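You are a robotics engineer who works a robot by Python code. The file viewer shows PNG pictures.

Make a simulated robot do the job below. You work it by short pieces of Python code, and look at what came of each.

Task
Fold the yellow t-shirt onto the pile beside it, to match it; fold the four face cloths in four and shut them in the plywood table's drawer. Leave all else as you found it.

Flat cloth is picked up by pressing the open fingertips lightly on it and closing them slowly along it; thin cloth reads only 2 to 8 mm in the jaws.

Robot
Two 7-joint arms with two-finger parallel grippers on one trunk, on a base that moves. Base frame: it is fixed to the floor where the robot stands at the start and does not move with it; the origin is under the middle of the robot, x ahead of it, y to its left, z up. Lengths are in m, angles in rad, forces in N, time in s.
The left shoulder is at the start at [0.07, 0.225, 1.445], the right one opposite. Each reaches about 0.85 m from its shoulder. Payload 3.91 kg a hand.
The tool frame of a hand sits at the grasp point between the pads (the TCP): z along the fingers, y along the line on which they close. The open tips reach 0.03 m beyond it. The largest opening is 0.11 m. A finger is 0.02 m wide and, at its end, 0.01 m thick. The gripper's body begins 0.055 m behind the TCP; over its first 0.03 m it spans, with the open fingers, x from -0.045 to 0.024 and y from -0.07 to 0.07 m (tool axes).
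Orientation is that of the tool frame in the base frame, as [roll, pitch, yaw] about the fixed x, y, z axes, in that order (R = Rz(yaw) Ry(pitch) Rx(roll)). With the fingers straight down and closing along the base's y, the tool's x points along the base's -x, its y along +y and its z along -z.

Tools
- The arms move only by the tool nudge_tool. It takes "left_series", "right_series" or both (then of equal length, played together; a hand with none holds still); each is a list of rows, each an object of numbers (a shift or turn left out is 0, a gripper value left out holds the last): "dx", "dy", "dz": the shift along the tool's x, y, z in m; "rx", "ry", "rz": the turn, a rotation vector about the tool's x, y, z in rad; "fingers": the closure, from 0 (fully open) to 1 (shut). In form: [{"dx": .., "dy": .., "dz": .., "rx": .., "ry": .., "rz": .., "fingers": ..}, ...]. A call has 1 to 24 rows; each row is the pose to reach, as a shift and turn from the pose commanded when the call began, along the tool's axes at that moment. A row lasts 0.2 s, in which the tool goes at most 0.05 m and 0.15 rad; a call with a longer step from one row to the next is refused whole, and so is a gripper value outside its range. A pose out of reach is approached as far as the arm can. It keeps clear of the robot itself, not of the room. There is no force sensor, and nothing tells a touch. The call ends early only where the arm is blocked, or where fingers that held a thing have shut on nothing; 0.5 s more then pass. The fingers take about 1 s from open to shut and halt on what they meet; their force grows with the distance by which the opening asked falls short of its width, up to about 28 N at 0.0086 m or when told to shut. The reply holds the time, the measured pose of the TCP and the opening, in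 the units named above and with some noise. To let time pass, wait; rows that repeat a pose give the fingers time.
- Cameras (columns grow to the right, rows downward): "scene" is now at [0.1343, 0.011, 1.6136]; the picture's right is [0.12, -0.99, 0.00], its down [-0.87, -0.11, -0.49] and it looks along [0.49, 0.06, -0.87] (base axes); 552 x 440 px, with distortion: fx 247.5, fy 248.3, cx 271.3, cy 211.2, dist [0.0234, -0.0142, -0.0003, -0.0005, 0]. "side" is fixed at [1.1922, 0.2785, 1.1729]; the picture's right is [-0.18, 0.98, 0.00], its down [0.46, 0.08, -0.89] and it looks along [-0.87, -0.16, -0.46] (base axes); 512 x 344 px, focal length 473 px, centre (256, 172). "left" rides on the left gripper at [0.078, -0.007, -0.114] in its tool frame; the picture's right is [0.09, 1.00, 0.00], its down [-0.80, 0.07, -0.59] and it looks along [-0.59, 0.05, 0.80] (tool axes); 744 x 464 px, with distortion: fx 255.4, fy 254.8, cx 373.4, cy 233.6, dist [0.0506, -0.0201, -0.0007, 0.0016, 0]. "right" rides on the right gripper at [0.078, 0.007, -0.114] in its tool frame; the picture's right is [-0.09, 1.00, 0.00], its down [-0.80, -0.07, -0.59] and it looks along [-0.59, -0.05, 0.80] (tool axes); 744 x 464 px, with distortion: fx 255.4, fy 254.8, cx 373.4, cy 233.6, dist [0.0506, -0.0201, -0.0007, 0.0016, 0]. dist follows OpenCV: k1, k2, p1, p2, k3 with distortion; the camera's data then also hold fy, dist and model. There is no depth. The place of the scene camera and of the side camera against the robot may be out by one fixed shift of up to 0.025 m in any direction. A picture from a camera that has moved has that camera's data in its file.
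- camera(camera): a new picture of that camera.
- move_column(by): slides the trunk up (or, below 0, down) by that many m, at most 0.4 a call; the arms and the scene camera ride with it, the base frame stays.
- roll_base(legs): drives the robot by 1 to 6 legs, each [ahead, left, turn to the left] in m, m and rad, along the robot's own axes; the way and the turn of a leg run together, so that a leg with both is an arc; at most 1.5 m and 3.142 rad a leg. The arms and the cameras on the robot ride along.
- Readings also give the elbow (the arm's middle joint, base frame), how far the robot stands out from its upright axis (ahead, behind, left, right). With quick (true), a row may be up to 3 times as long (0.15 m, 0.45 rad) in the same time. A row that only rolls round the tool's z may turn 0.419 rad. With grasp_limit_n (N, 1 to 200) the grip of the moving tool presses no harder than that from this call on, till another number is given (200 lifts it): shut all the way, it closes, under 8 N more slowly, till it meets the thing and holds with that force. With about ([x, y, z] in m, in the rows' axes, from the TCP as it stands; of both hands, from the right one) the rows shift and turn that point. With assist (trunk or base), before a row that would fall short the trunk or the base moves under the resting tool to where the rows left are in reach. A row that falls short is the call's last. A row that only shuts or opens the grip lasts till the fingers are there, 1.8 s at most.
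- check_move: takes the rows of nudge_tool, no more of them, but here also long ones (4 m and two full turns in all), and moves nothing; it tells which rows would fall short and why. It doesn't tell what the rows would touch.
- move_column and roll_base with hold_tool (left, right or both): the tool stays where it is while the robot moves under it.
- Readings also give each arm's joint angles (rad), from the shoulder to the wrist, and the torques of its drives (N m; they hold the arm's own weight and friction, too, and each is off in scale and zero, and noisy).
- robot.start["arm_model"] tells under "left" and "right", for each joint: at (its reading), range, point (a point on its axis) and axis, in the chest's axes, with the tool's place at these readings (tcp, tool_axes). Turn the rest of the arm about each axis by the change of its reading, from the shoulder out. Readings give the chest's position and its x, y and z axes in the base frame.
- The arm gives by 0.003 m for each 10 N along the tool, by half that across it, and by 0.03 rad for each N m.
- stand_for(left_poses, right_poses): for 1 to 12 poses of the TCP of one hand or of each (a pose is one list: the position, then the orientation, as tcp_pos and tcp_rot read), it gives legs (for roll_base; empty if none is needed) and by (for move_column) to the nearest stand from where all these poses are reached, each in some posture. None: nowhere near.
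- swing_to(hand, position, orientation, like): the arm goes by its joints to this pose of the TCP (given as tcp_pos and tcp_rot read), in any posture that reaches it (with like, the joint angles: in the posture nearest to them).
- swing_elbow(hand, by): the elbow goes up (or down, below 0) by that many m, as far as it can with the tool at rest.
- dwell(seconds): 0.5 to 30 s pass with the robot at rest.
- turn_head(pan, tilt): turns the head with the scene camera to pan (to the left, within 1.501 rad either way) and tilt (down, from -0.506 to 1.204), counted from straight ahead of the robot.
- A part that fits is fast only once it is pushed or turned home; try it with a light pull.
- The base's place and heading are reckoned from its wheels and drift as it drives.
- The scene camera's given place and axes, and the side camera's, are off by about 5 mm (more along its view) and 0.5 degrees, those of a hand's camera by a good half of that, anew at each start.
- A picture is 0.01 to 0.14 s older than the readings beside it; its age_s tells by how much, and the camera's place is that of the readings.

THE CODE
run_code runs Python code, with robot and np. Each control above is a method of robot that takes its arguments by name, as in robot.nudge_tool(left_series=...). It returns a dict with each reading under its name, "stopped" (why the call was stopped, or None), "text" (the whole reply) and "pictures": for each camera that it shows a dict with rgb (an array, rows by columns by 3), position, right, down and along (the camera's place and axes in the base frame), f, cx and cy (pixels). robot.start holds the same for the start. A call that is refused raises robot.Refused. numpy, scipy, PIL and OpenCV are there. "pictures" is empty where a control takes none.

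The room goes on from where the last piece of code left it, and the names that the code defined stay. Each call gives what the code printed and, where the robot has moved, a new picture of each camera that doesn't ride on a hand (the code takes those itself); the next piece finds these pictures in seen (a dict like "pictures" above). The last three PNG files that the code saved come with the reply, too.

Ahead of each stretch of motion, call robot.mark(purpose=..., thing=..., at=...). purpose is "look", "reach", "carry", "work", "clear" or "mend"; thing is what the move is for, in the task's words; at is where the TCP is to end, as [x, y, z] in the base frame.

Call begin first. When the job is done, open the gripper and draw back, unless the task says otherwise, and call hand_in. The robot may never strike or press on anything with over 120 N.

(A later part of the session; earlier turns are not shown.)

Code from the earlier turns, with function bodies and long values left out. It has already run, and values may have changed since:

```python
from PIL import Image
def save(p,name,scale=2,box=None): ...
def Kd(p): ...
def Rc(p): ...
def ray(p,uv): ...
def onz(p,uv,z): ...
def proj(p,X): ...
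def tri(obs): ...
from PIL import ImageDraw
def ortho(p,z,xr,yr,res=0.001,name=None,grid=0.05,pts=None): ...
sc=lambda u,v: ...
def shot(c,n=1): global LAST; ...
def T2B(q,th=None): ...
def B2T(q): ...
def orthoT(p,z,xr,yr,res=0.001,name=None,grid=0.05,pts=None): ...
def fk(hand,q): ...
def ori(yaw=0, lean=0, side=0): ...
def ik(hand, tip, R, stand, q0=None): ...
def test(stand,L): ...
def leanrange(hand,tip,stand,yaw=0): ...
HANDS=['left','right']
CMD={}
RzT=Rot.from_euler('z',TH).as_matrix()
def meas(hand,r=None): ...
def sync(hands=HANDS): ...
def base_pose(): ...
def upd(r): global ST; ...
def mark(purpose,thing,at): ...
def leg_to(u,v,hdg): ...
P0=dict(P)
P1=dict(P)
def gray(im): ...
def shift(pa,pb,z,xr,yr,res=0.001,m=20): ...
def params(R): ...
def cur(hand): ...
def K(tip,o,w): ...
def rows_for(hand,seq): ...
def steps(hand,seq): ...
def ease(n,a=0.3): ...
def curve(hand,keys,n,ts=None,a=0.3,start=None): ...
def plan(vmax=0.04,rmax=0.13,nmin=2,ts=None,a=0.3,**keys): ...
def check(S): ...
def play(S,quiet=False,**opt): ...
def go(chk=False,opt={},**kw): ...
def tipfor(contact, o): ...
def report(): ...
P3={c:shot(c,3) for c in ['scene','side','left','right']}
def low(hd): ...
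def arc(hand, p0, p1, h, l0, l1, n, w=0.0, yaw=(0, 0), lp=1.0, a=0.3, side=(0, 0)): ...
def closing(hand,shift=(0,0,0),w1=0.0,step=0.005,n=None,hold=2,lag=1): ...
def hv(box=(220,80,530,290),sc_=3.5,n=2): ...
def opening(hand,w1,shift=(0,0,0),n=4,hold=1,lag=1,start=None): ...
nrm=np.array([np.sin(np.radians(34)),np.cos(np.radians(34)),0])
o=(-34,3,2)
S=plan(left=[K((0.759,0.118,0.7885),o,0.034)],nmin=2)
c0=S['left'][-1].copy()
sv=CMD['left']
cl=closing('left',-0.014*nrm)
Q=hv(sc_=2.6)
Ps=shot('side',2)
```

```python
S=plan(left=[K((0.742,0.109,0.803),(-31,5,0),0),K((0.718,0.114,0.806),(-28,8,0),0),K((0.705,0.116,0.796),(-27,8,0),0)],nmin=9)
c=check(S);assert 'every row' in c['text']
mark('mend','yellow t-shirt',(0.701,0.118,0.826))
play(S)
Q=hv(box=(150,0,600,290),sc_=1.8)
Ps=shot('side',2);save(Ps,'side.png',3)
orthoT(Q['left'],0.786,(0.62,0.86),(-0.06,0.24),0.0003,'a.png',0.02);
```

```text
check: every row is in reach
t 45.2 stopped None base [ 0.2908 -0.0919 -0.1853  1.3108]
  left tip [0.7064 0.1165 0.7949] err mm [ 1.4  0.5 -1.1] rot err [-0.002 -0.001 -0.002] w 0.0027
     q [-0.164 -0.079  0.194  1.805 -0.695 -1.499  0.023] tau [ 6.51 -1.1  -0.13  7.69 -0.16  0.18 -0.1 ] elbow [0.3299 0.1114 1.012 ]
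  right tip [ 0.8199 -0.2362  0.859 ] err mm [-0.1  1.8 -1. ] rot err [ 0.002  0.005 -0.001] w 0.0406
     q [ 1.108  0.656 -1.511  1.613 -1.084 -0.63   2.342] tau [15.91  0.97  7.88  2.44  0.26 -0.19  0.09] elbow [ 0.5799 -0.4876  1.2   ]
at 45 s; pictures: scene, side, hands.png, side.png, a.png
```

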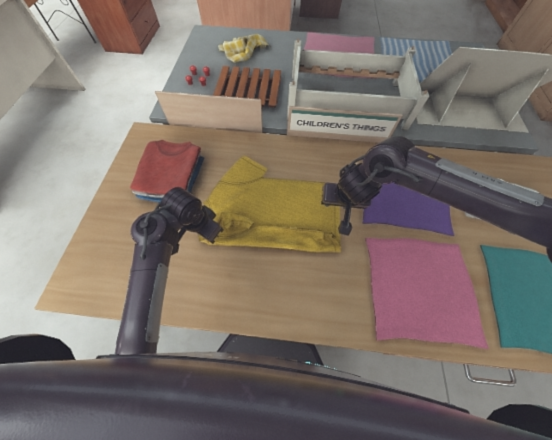

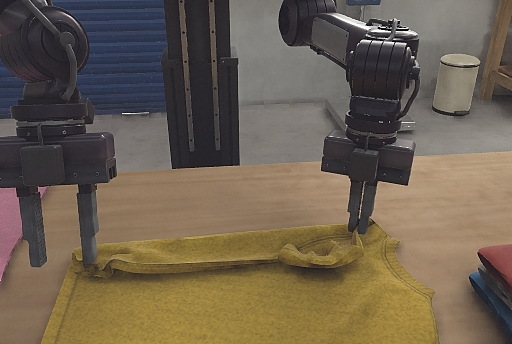

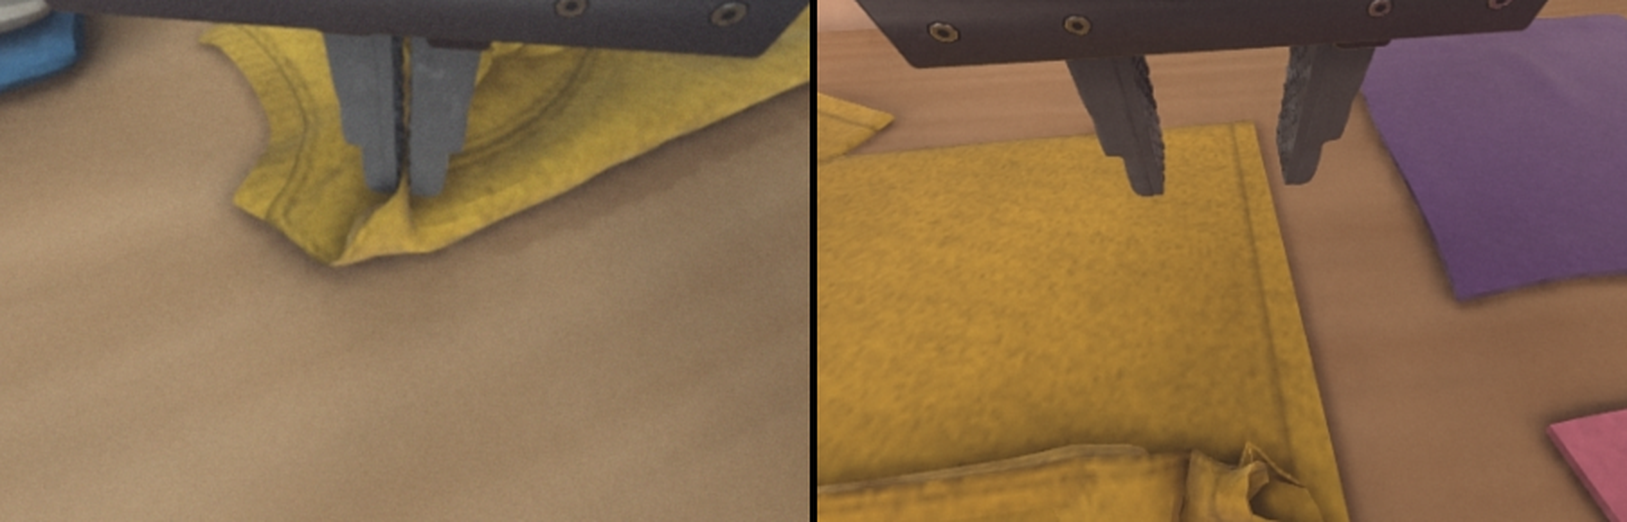

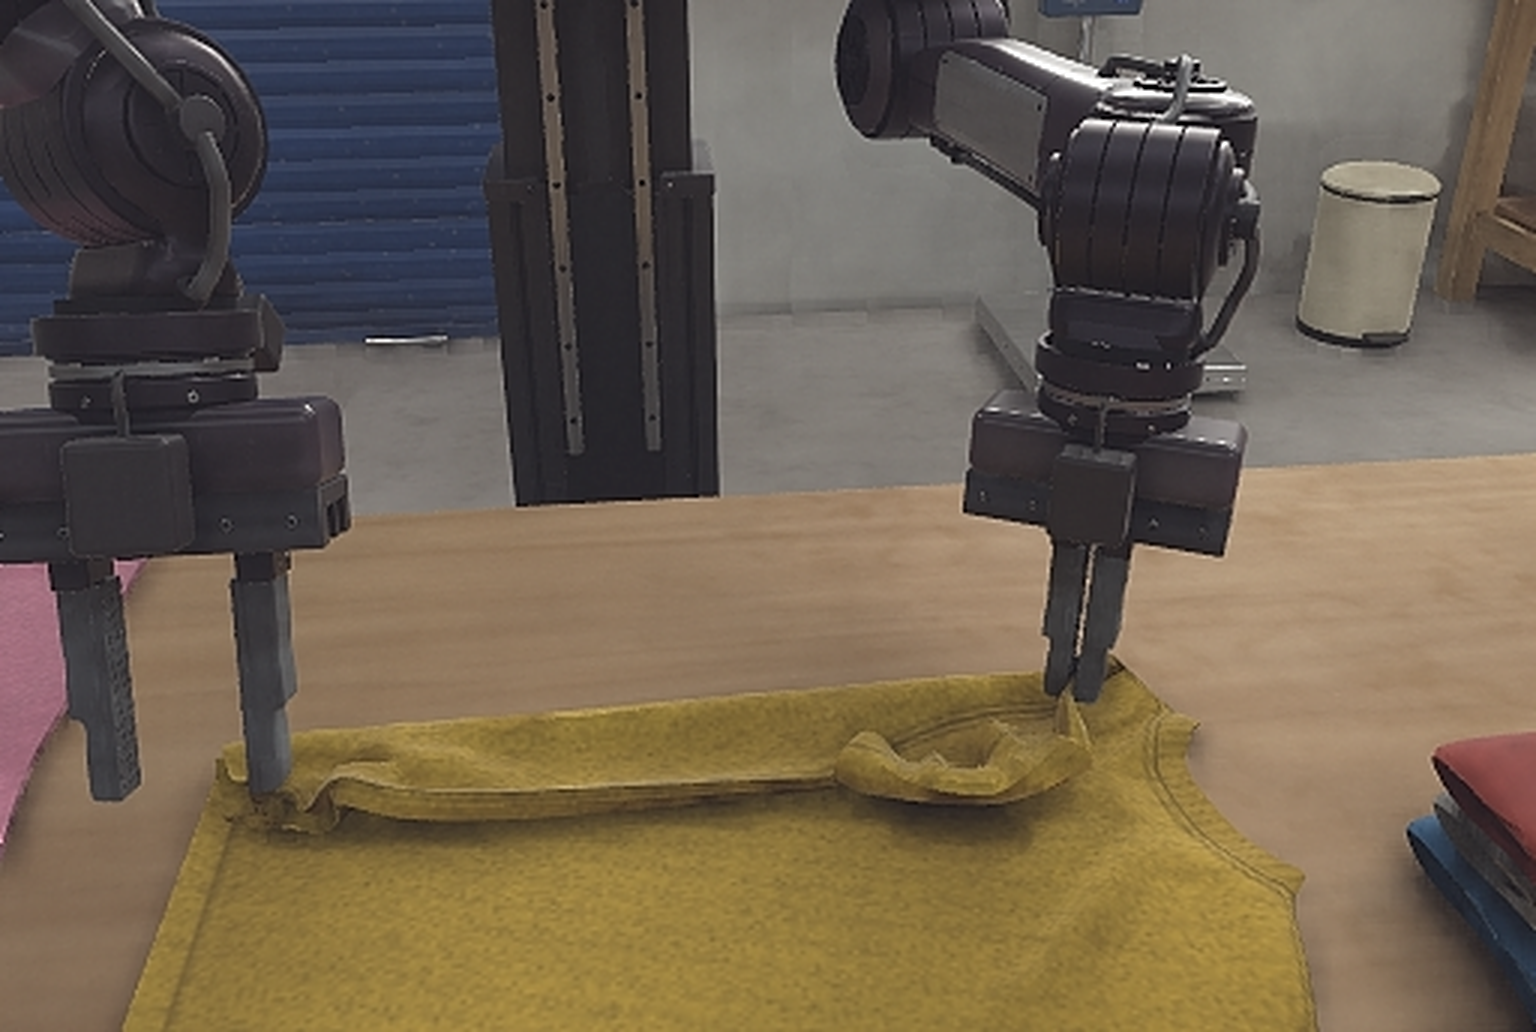

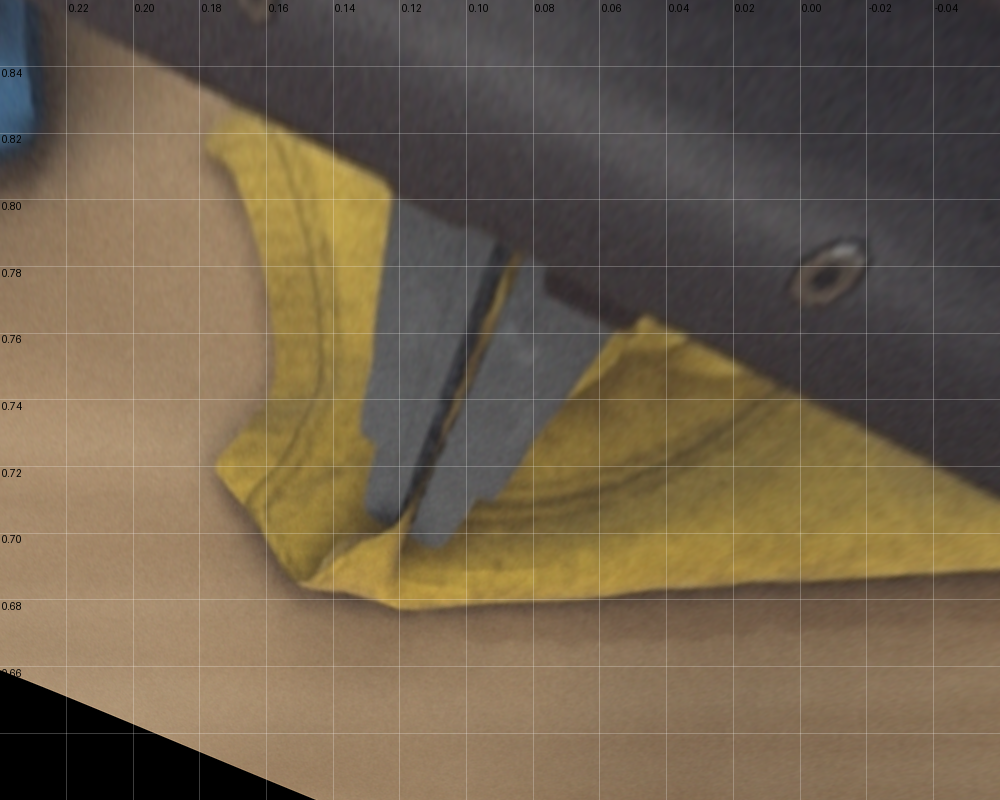

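```python
S=dict(left=opening('left',0.03,0.008*nrm,n=2,hold=1))
st=S['left'][-1]
S['left']+=curve('left',[K((0.715,0.115,0.825),(-25,10,0),0.035),K((0.775,0.075,0.85),(-10,14,0),0.035)],6,start=st)
print(steps('left',S['left']));c=check(S);assert 'every row' in c['text']
mark('clear','yellow t-shirt',(0.768,0.076,0.879))
play(S)
Q=hv(box=(150,0,600,290),sc_=1.8)
Ps=shot('side',3);save(Ps,'side.png',3)
orthoT(shot('scene',3),0.785,(0.6,1.1),(-0.36,0.28),0.0006,'o_scene.png',0.05);
```

```text
(np.float64(0.021226925030399583), np.float64(0.0770607587561084))
check: every row is in reach
t 48.0 stopped None base [ 0.2908 -0.0919 -0.1853  1.3107]
  left tip [0.7764 0.0748 0.8494] err mm [ 1.4 -0.2 -0.6] rot err [ 0.005 -0.003 -0.001] w 0.0347
     q [-0.023 -0.012 -0.019  1.803 -0.478 -1.529  0.326] tau [ 8.29 -1.85  0.24  7.92 -0.11  0.46 -0.12] elbow [0.3727 0.1259 1.011 ]
  right tip [ 0.8199 -0.2363  0.859 ] err mm [-0.1  1.7 -1. ] rot err [ 0.002  0.005 -0.001] w 0.0406
     q [ 1.108  0.656 -1.511  1.614 -1.086 -0.632  2.342] tau [15.43  1.64  7.8   3.02  0.31 -0.24  0.11] elbow [ 0.5799 -0.4876  1.201 ]
at 48 s; pictures: scene, side, hands.png, side.png, o_scene.png
```

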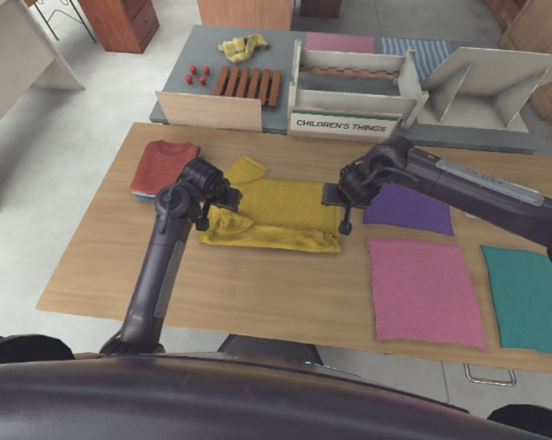

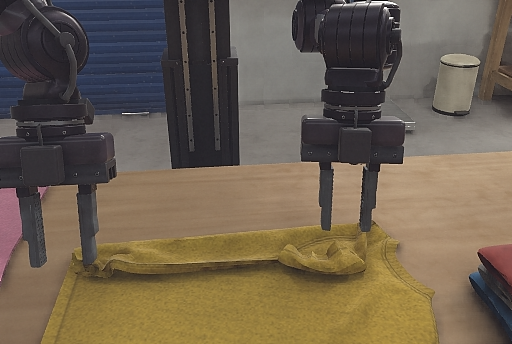

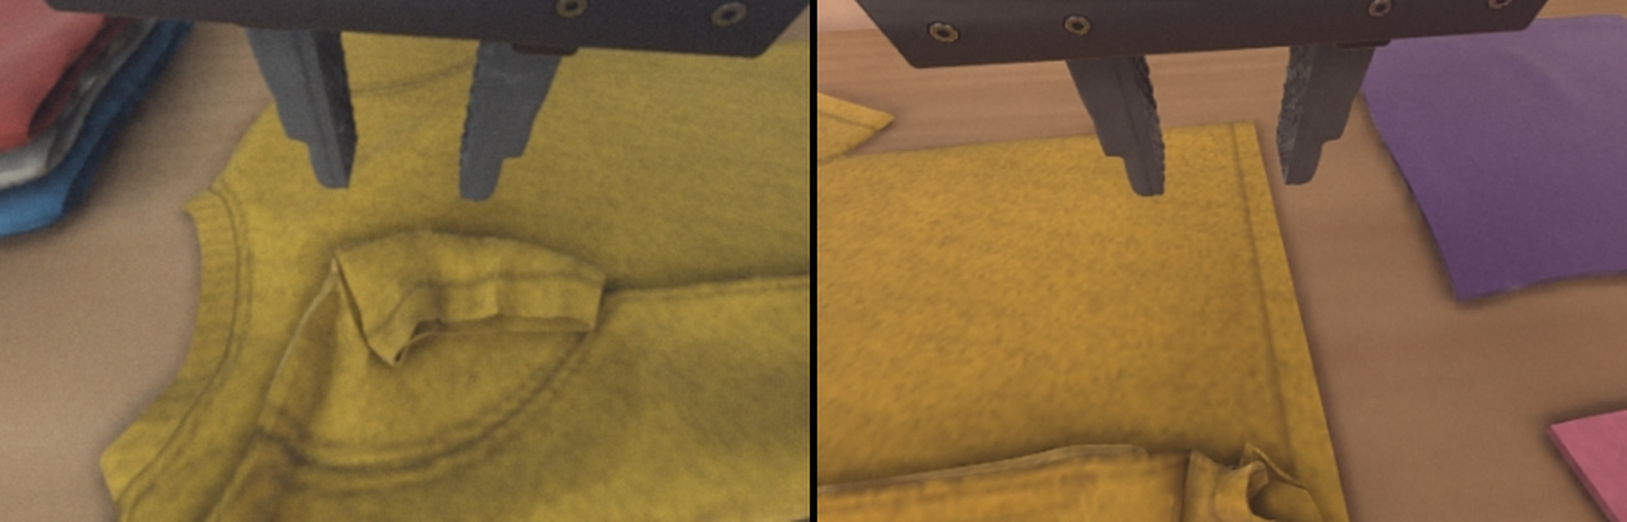

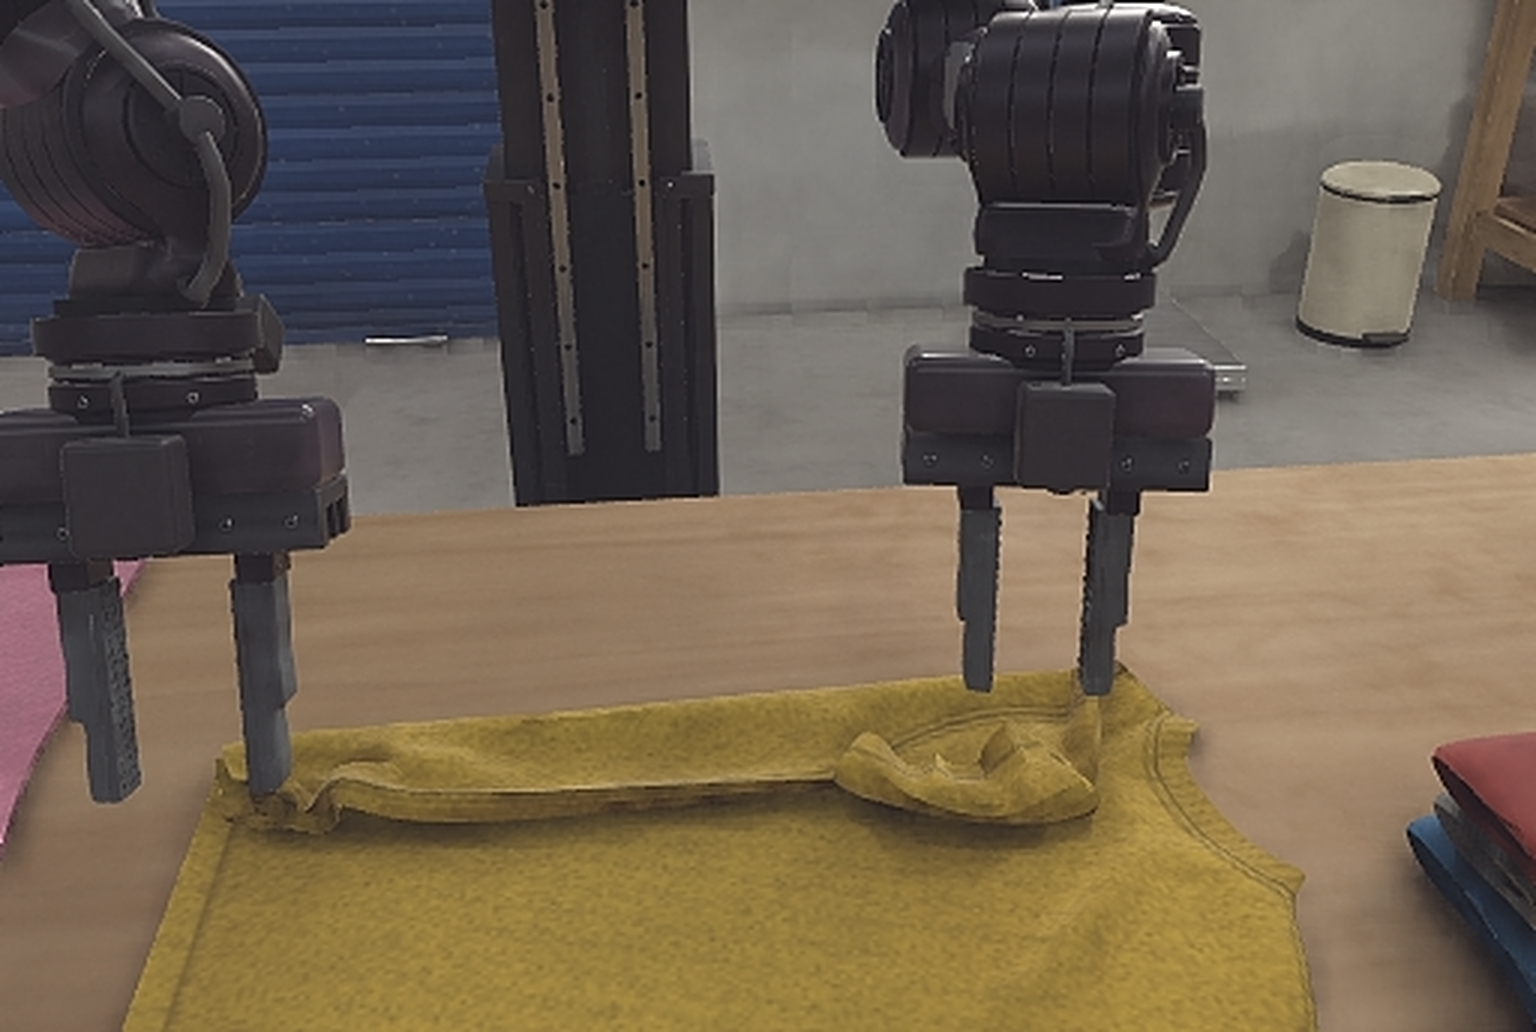

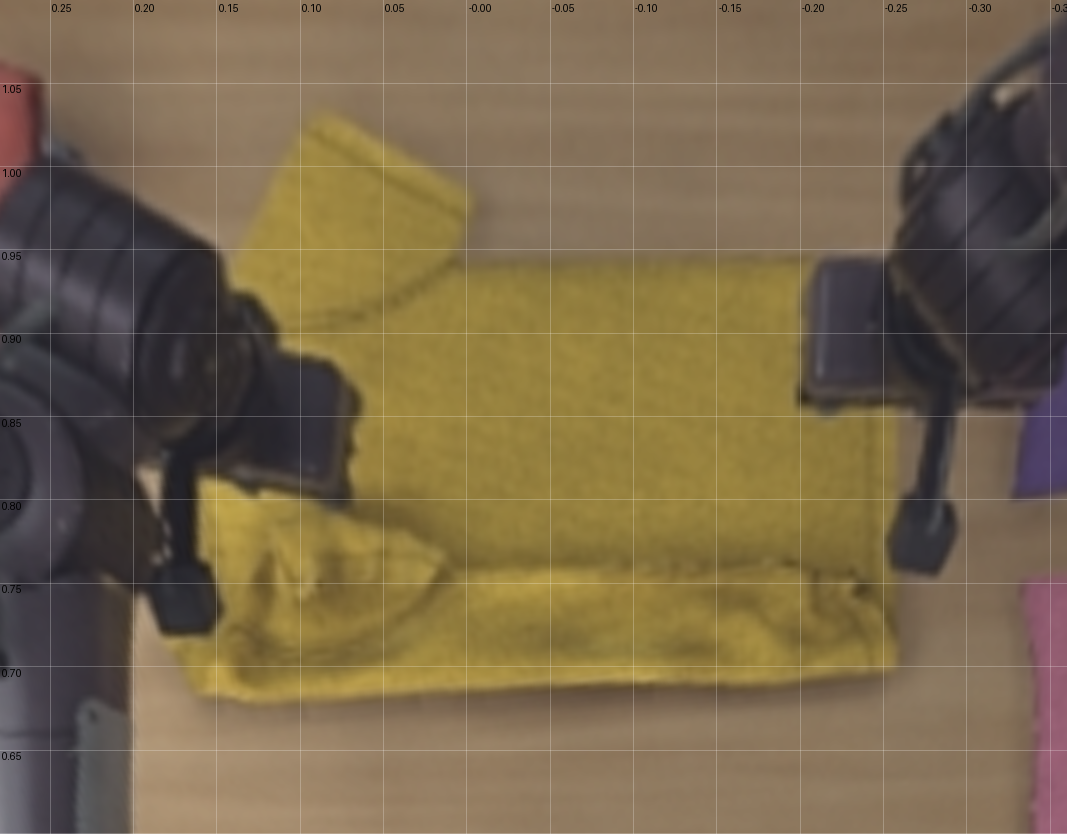

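```python
kl=[K((0.735,0.066,0.825),(-6,22,0),0.028),K((0.728,0.064,0.798),(-5,25,0),0.028),K((0.77,0.064,0.796),(-5,25,0),0.028),K((0.83,0.064,0.795),(-5,22,0),0.028),K((0.875,0.064,0.83),(-30,14,0),0.03),K((0.91,0.066,0.895),(-90,5,0),0.03)]
SL=curve('left',kl,24,ts=[0,0.12,0.22,0.34,0.48,0.66,1],a=0.15)
SR=curve('right',[K((0.845,-0.255,0.895),(-90,0,0),0.03)],24)
S=dict(left=SL,right=SR);print(steps('left',SL),steps('right',SR));c=check(S)
```

```text
(np.float64(0.021869530301441793), np.float64(0.15432708736647727)) (np.float64(0.0030341843831356266), np.float64(0.08701943358445434))
check: right hand would fall short: row 12, 13, 14, 15, 16, 17, 18, 19, 20, 21, 22, 23, 24 (row 12: joint 5, 7 at its end (1 is at the shoulder); short by 0.004 m and 0.087 rad; another posture of the arm reaches the last pose; with assist the robot looks for a place from which the rows are in reach)
at 48 s; pictures: scene, side
```

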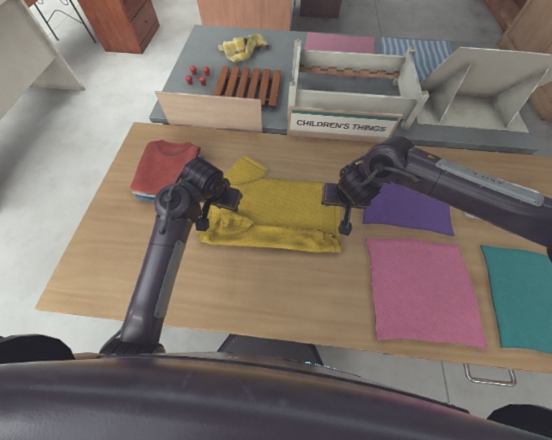

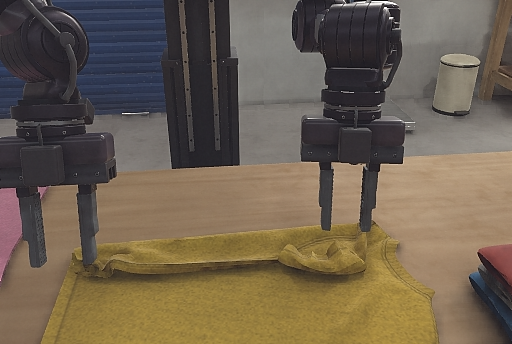

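```python
kl[-2]=K((0.875,0.064,0.83),(-36,14,0),0.03)
SL=curve('left',kl,24,ts=[0,0.11,0.2,0.32,0.45,0.66,1],a=0.15)
SR=curve('right',[K((0.845,-0.255,0.89),(90,10,0),0.03)],24)
S=dict(left=SL,right=SR);print(steps('left',SL),steps('right',SR));c=check(S)
if 'every row' in c['text'] and steps('left',SL)[1]<0.15:
    mark('work','yellow t-shirt',(0.91,0.069,0.925))
    play(S)
    Ps=shot('side',3);save(Ps,'side.png',3)
    orthoT(shot('scene',3),0.785,(0.6,1.1),(-0.36,0.28),0.0006,'o_scene.png',0.05);
```

```text
(np.float64(0.024724618090557707), np.float64(0.1623872343300235)) (np.float64(0.0029013026982846442), np.float64(0.08547089835247426))
check: every row is in reach
at 48 s; pictures: scene, side
```

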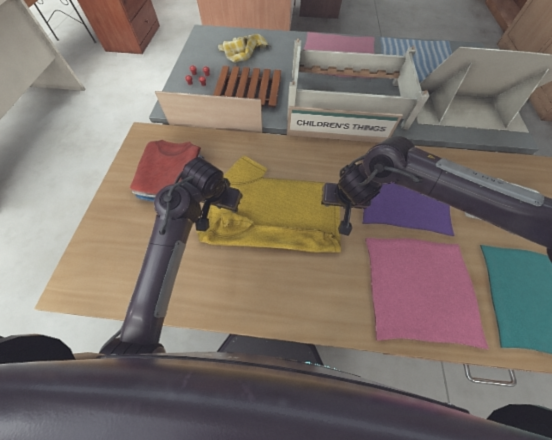

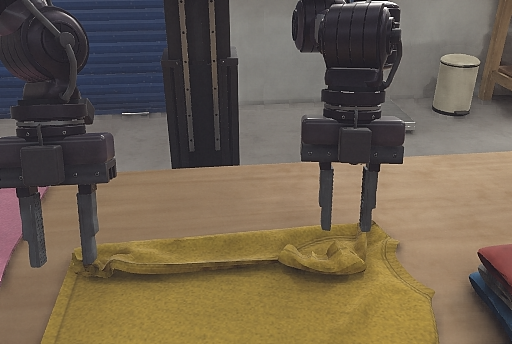

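```python
kl[-2]=K((0.875,0.064,0.83),(-28,14,0),0.03);kl[-1]=K((0.91,0.066,0.895),(-72,8,0),0.03)
SL=curve('left',kl,24,ts=[0,0.11,0.2,0.32,0.45,0.66,1],a=0.15)
S=dict(left=SL,right=SR);print(steps('left',SL));c=check(S)
assert 'every row' in c['text']
mark('work','yellow t-shirt',(0.91,0.069,0.925))
play(S)
Ps=shot('side',3);save(Ps,'side.png',3)
orthoT(shot('scene',3),0.785,(0.6,1.1),(-0.36,0.28),0.0006,'o_scene.png',0.05);
```

```text
(np.float64(0.024724618090557707), np.float64(0.12243644508950846))
check: every row is in reach
t 54.1 stopped None base [ 0.2908 -0.0919 -0.1853  1.3116]
  left tip [0.9116 0.0659 0.8947] err mm [ 1.6 -0.1 -0.3] rot err [-0.002 -0.004  0.002] w 0.0296
     q [ 0.733 -0.058  0.253  0.922 -1.176 -1.644 -0.23 ] tau [18.34 -1.05 -0.8   6.67 -0.05  0.31 -0.09] elbow [0.5746 0.1176 1.102 ]
  right tip [ 0.8455 -0.2529  0.8887] err mm [ 0.5  2.1 -1.3] rot err [-0.006  0.002 -0.001] w 0.0325
     q [ 1.4    0.555 -1.731  1.255 -1.176  0.066  0.698] tau [18.31  1.25  7.43  0.32  0.11  0.11  0.11] elbow [ 0.6167 -0.4619  1.264 ]
at 54 s; pictures: scene, side, side.png, o_scene.png
```

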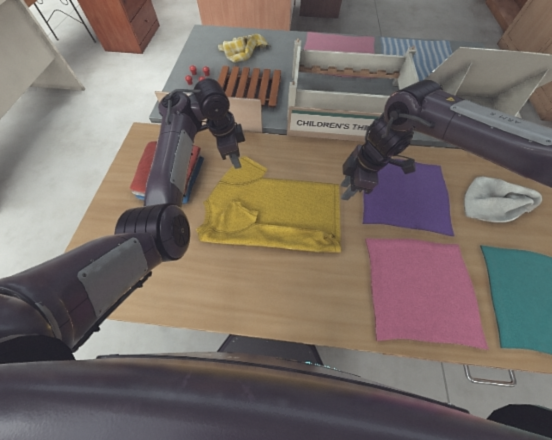

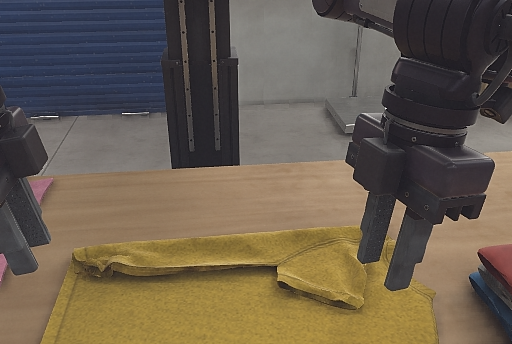

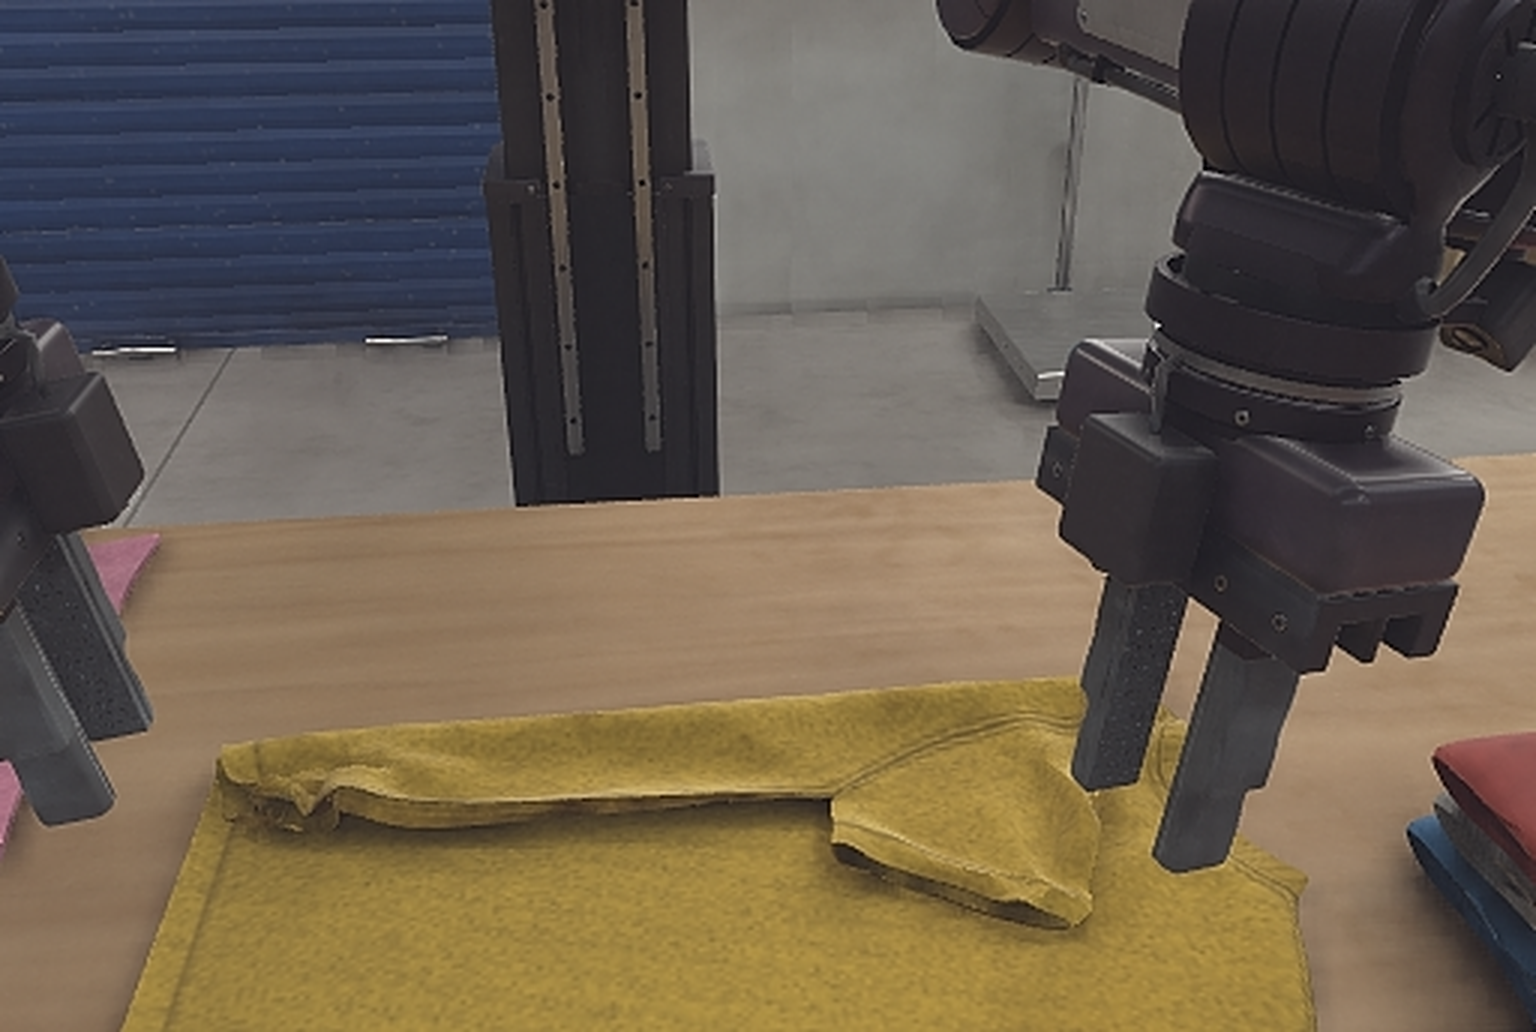

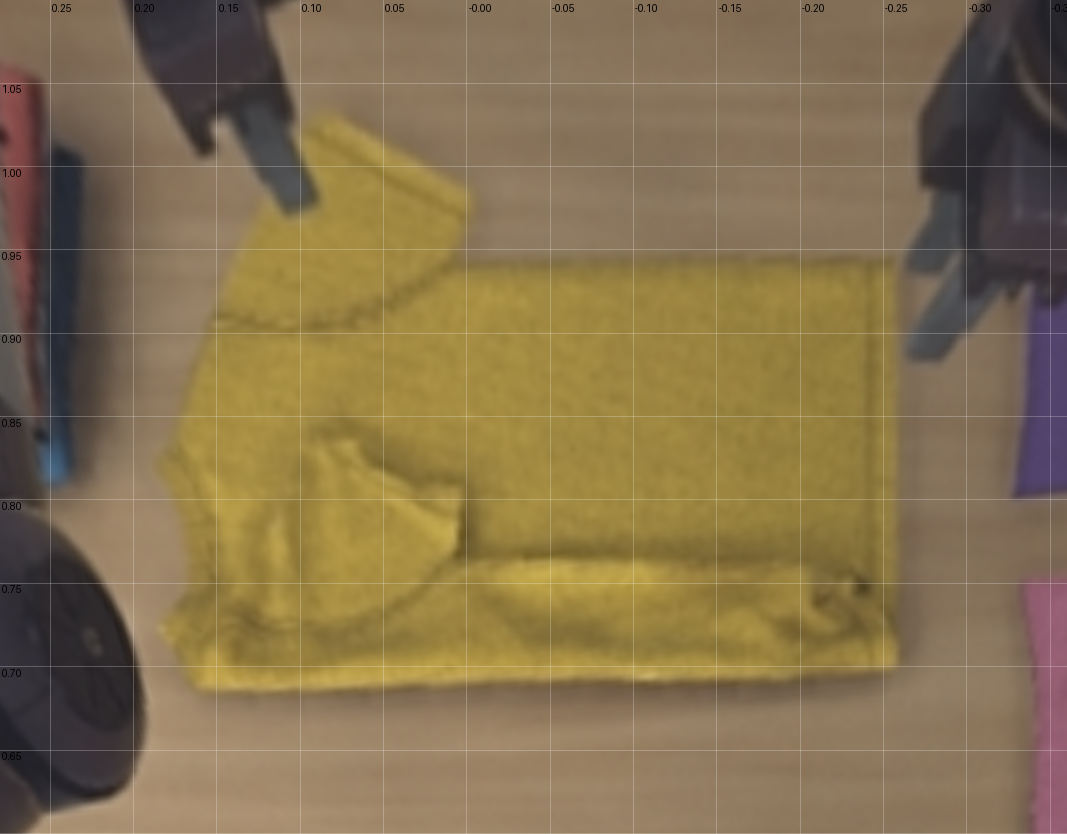

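```python
mark('reach','yellow t-shirt',(0.995,0.069,0.865))
r=robot.roll_base(legs=[[0.082,0,0]]);upd(r);sync();report()
r=robot.move_column(by=-0.06);upd(r);sync();report()
Q=hv(box=(150,0,600,290),sc_=1.8)
orthoT(Q['left'],0.783,(0.88,1.1),(-0.06,0.2),0.0004,'a.png',0.02);orthoT(Q['right'],0.783,(0.82,1.04),(-0.36,-0.1),0.0004,'b.png',0.02);
```

```text
t 55.9 stopped None base [ 0.3709 -0.0908 -0.5291  1.3116]
  left tip [0.9926 0.0653 0.8943] err mm [0. 0. 0.] rot err [0. 0. 0.] w 0.0296
     q [ 0.735 -0.059  0.255  0.92  -1.176 -1.649 -0.23 ] tau [17.6  -1.44 -0.38  7.09 -0.21  0.16 -0.07] elbow [0.6556 0.1166 1.102 ]
  right tip [ 0.9266 -0.2535  0.8884] err mm [0. 0. 0.] rot err [0. 0. 0.] w 0.0325
     q [ 1.4    0.557 -1.731  1.257 -1.176  0.066  0.698] tau [19.26  1.27  7.89  0.88  0.1   0.04  0.17] elbow [ 0.6977 -0.4628  1.264 ]
t 57.2 stopped None base [ 0.3708 -0.0909 -0.5291  1.252 ]
  left tip [0.9926 0.0656 0.8351] err mm [0. 0. 0.] rot err [0. 0. 0.] w 0.0296
     q [ 0.735 -0.058  0.253  0.918 -1.169 -1.648 -0.237] tau [17.58 -0.58 -0.72  6.72 -0.04  0.35 -0.12] elbow [0.6556 0.1166 1.043 ]
  right tip [ 0.9262 -0.2537  0.8293] err mm [0. 0. 0.] rot err [0. 0. 0.] w 0.0325
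     q [ 1.4    0.557 -1.73   1.255 -1.176  0.066  0.696] tau [17.85  0.67  7.21  0.63  0.06 -0.04  0.06] elbow [ 0.6977 -0.4628  1.204 ]
at 57 s; pictures: scene, side, hands.png, a.png, b.png
```

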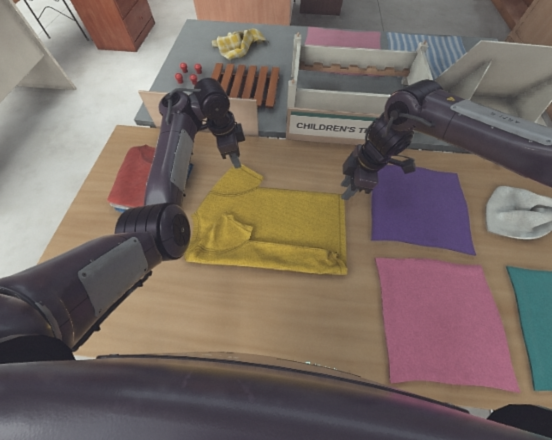

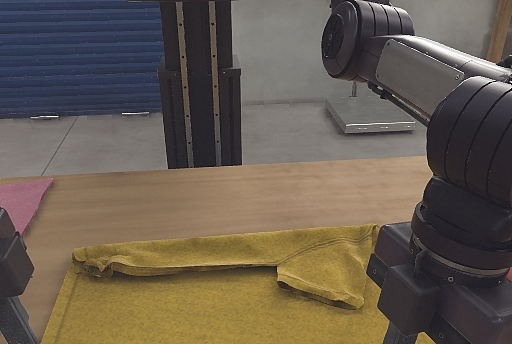

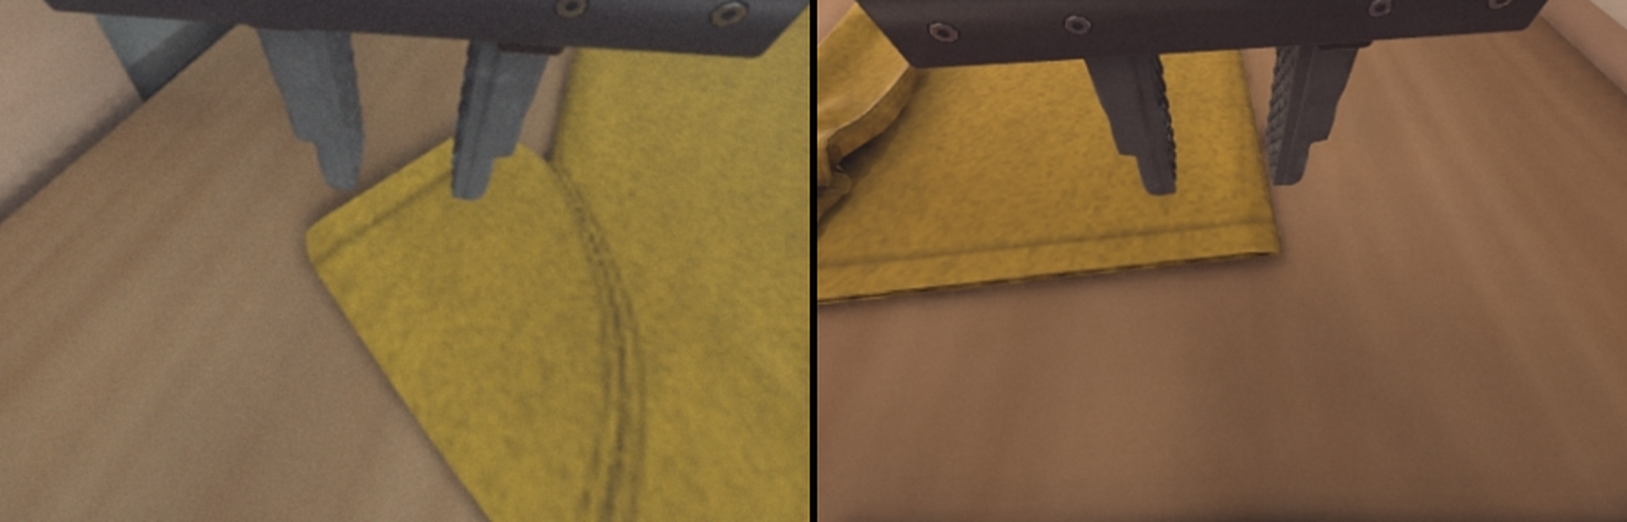

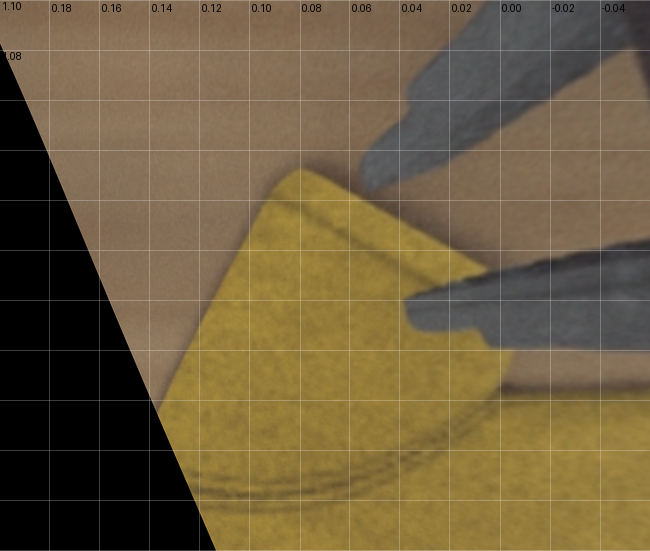

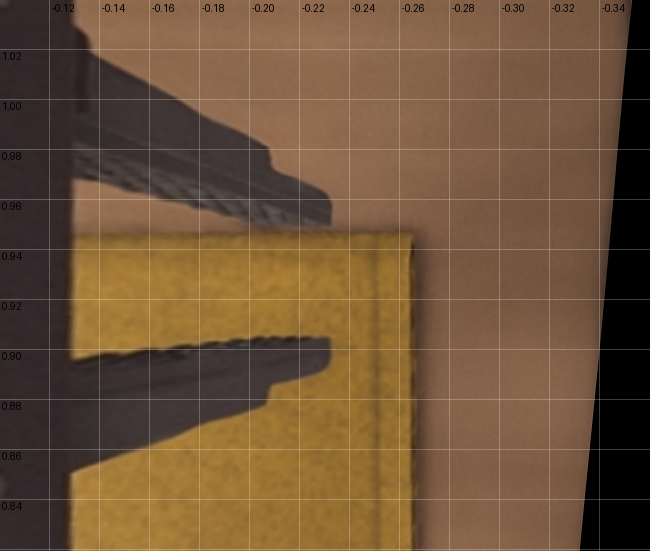

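```python
# nominal hand-camera mount in tool frame, from a reading
def toolcam(hd,p,t,R):
    Rb=RzT@R;c=T2B(t-0.03*R[:,2])
    return Rb.T@(np.array(p['position'])-c),Rc(p)@Rb
MN={}
for hd in HANDS:
    t,R=meas(hd,robot.start);MN[hd]=toolcam(hd,P0[hd],t,R);print(hd,MN[hd][0])
def camtool(hd):
    q=dict(P0[hd]);q['position']=MN[hd][0];q['right'],q['down'],q['along']=MN[hd][1];return q
for hd in HANDS:
    for w in (0.11,0.035):
        print(hd,w,(proj(camtool(hd),[[0.01,-w/2,0.03],[0.01,w/2,0.03],[-0.01,-w/2,0.03],[-0.01,w/2,0.03]])*2+0.5).round(0).tolist())
I=Image.new('RGB',(1600,1000))
for i,(hd,p) in enumerate([('left',P1['left']),('right',P1['right']),('left',P3['left']),('right',P3['right'])]):
    im=Image.fromarray(p['rgb']).crop((250,150,510,230)).resize((1560,480),Image.BICUBIC)
    D=ImageDraw.Draw(im);w=0.11 if i<2 else 0.0352
    for q in proj(camtool(hd),[[0.01,-w/2,0.03],[0.01,w/2,0.03],[-0.01,-w/2,0.03],[-0.01,w/2,0.03]]):
        x,y=(q[0]+0.5-250)*6,(q[1]+0.5-150)*6;D.ellipse([x-4,y-4,x+4,y+4],outline='red')
    I.paste(im,(0,500*(i%2)))
    if i%2: I.save('cal%d.png'%(i//2))
```

```text
left [ 0.078  -0.007  -0.1131]
right [ 0.0787  0.007  -0.1134]
left 0.11 [[566.0, 353.0], [929.0, 382.0], [574.0, 411.0], [910.0, 437.0]]
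left 0.035 [[693.0, 364.0], [808.0, 373.0], [691.0, 420.0], [798.0, 428.0]]
right 0.11 [[568.0, 385.0], [929.0, 355.0], [586.0, 439.0], [921.0, 413.0]]
right 0.035 [[688.0, 375.0], [802.0, 366.0], [698.0, 430.0], [804.0, 422.0]]
at 57 s; pictures: cal0.png, cal1.png
```

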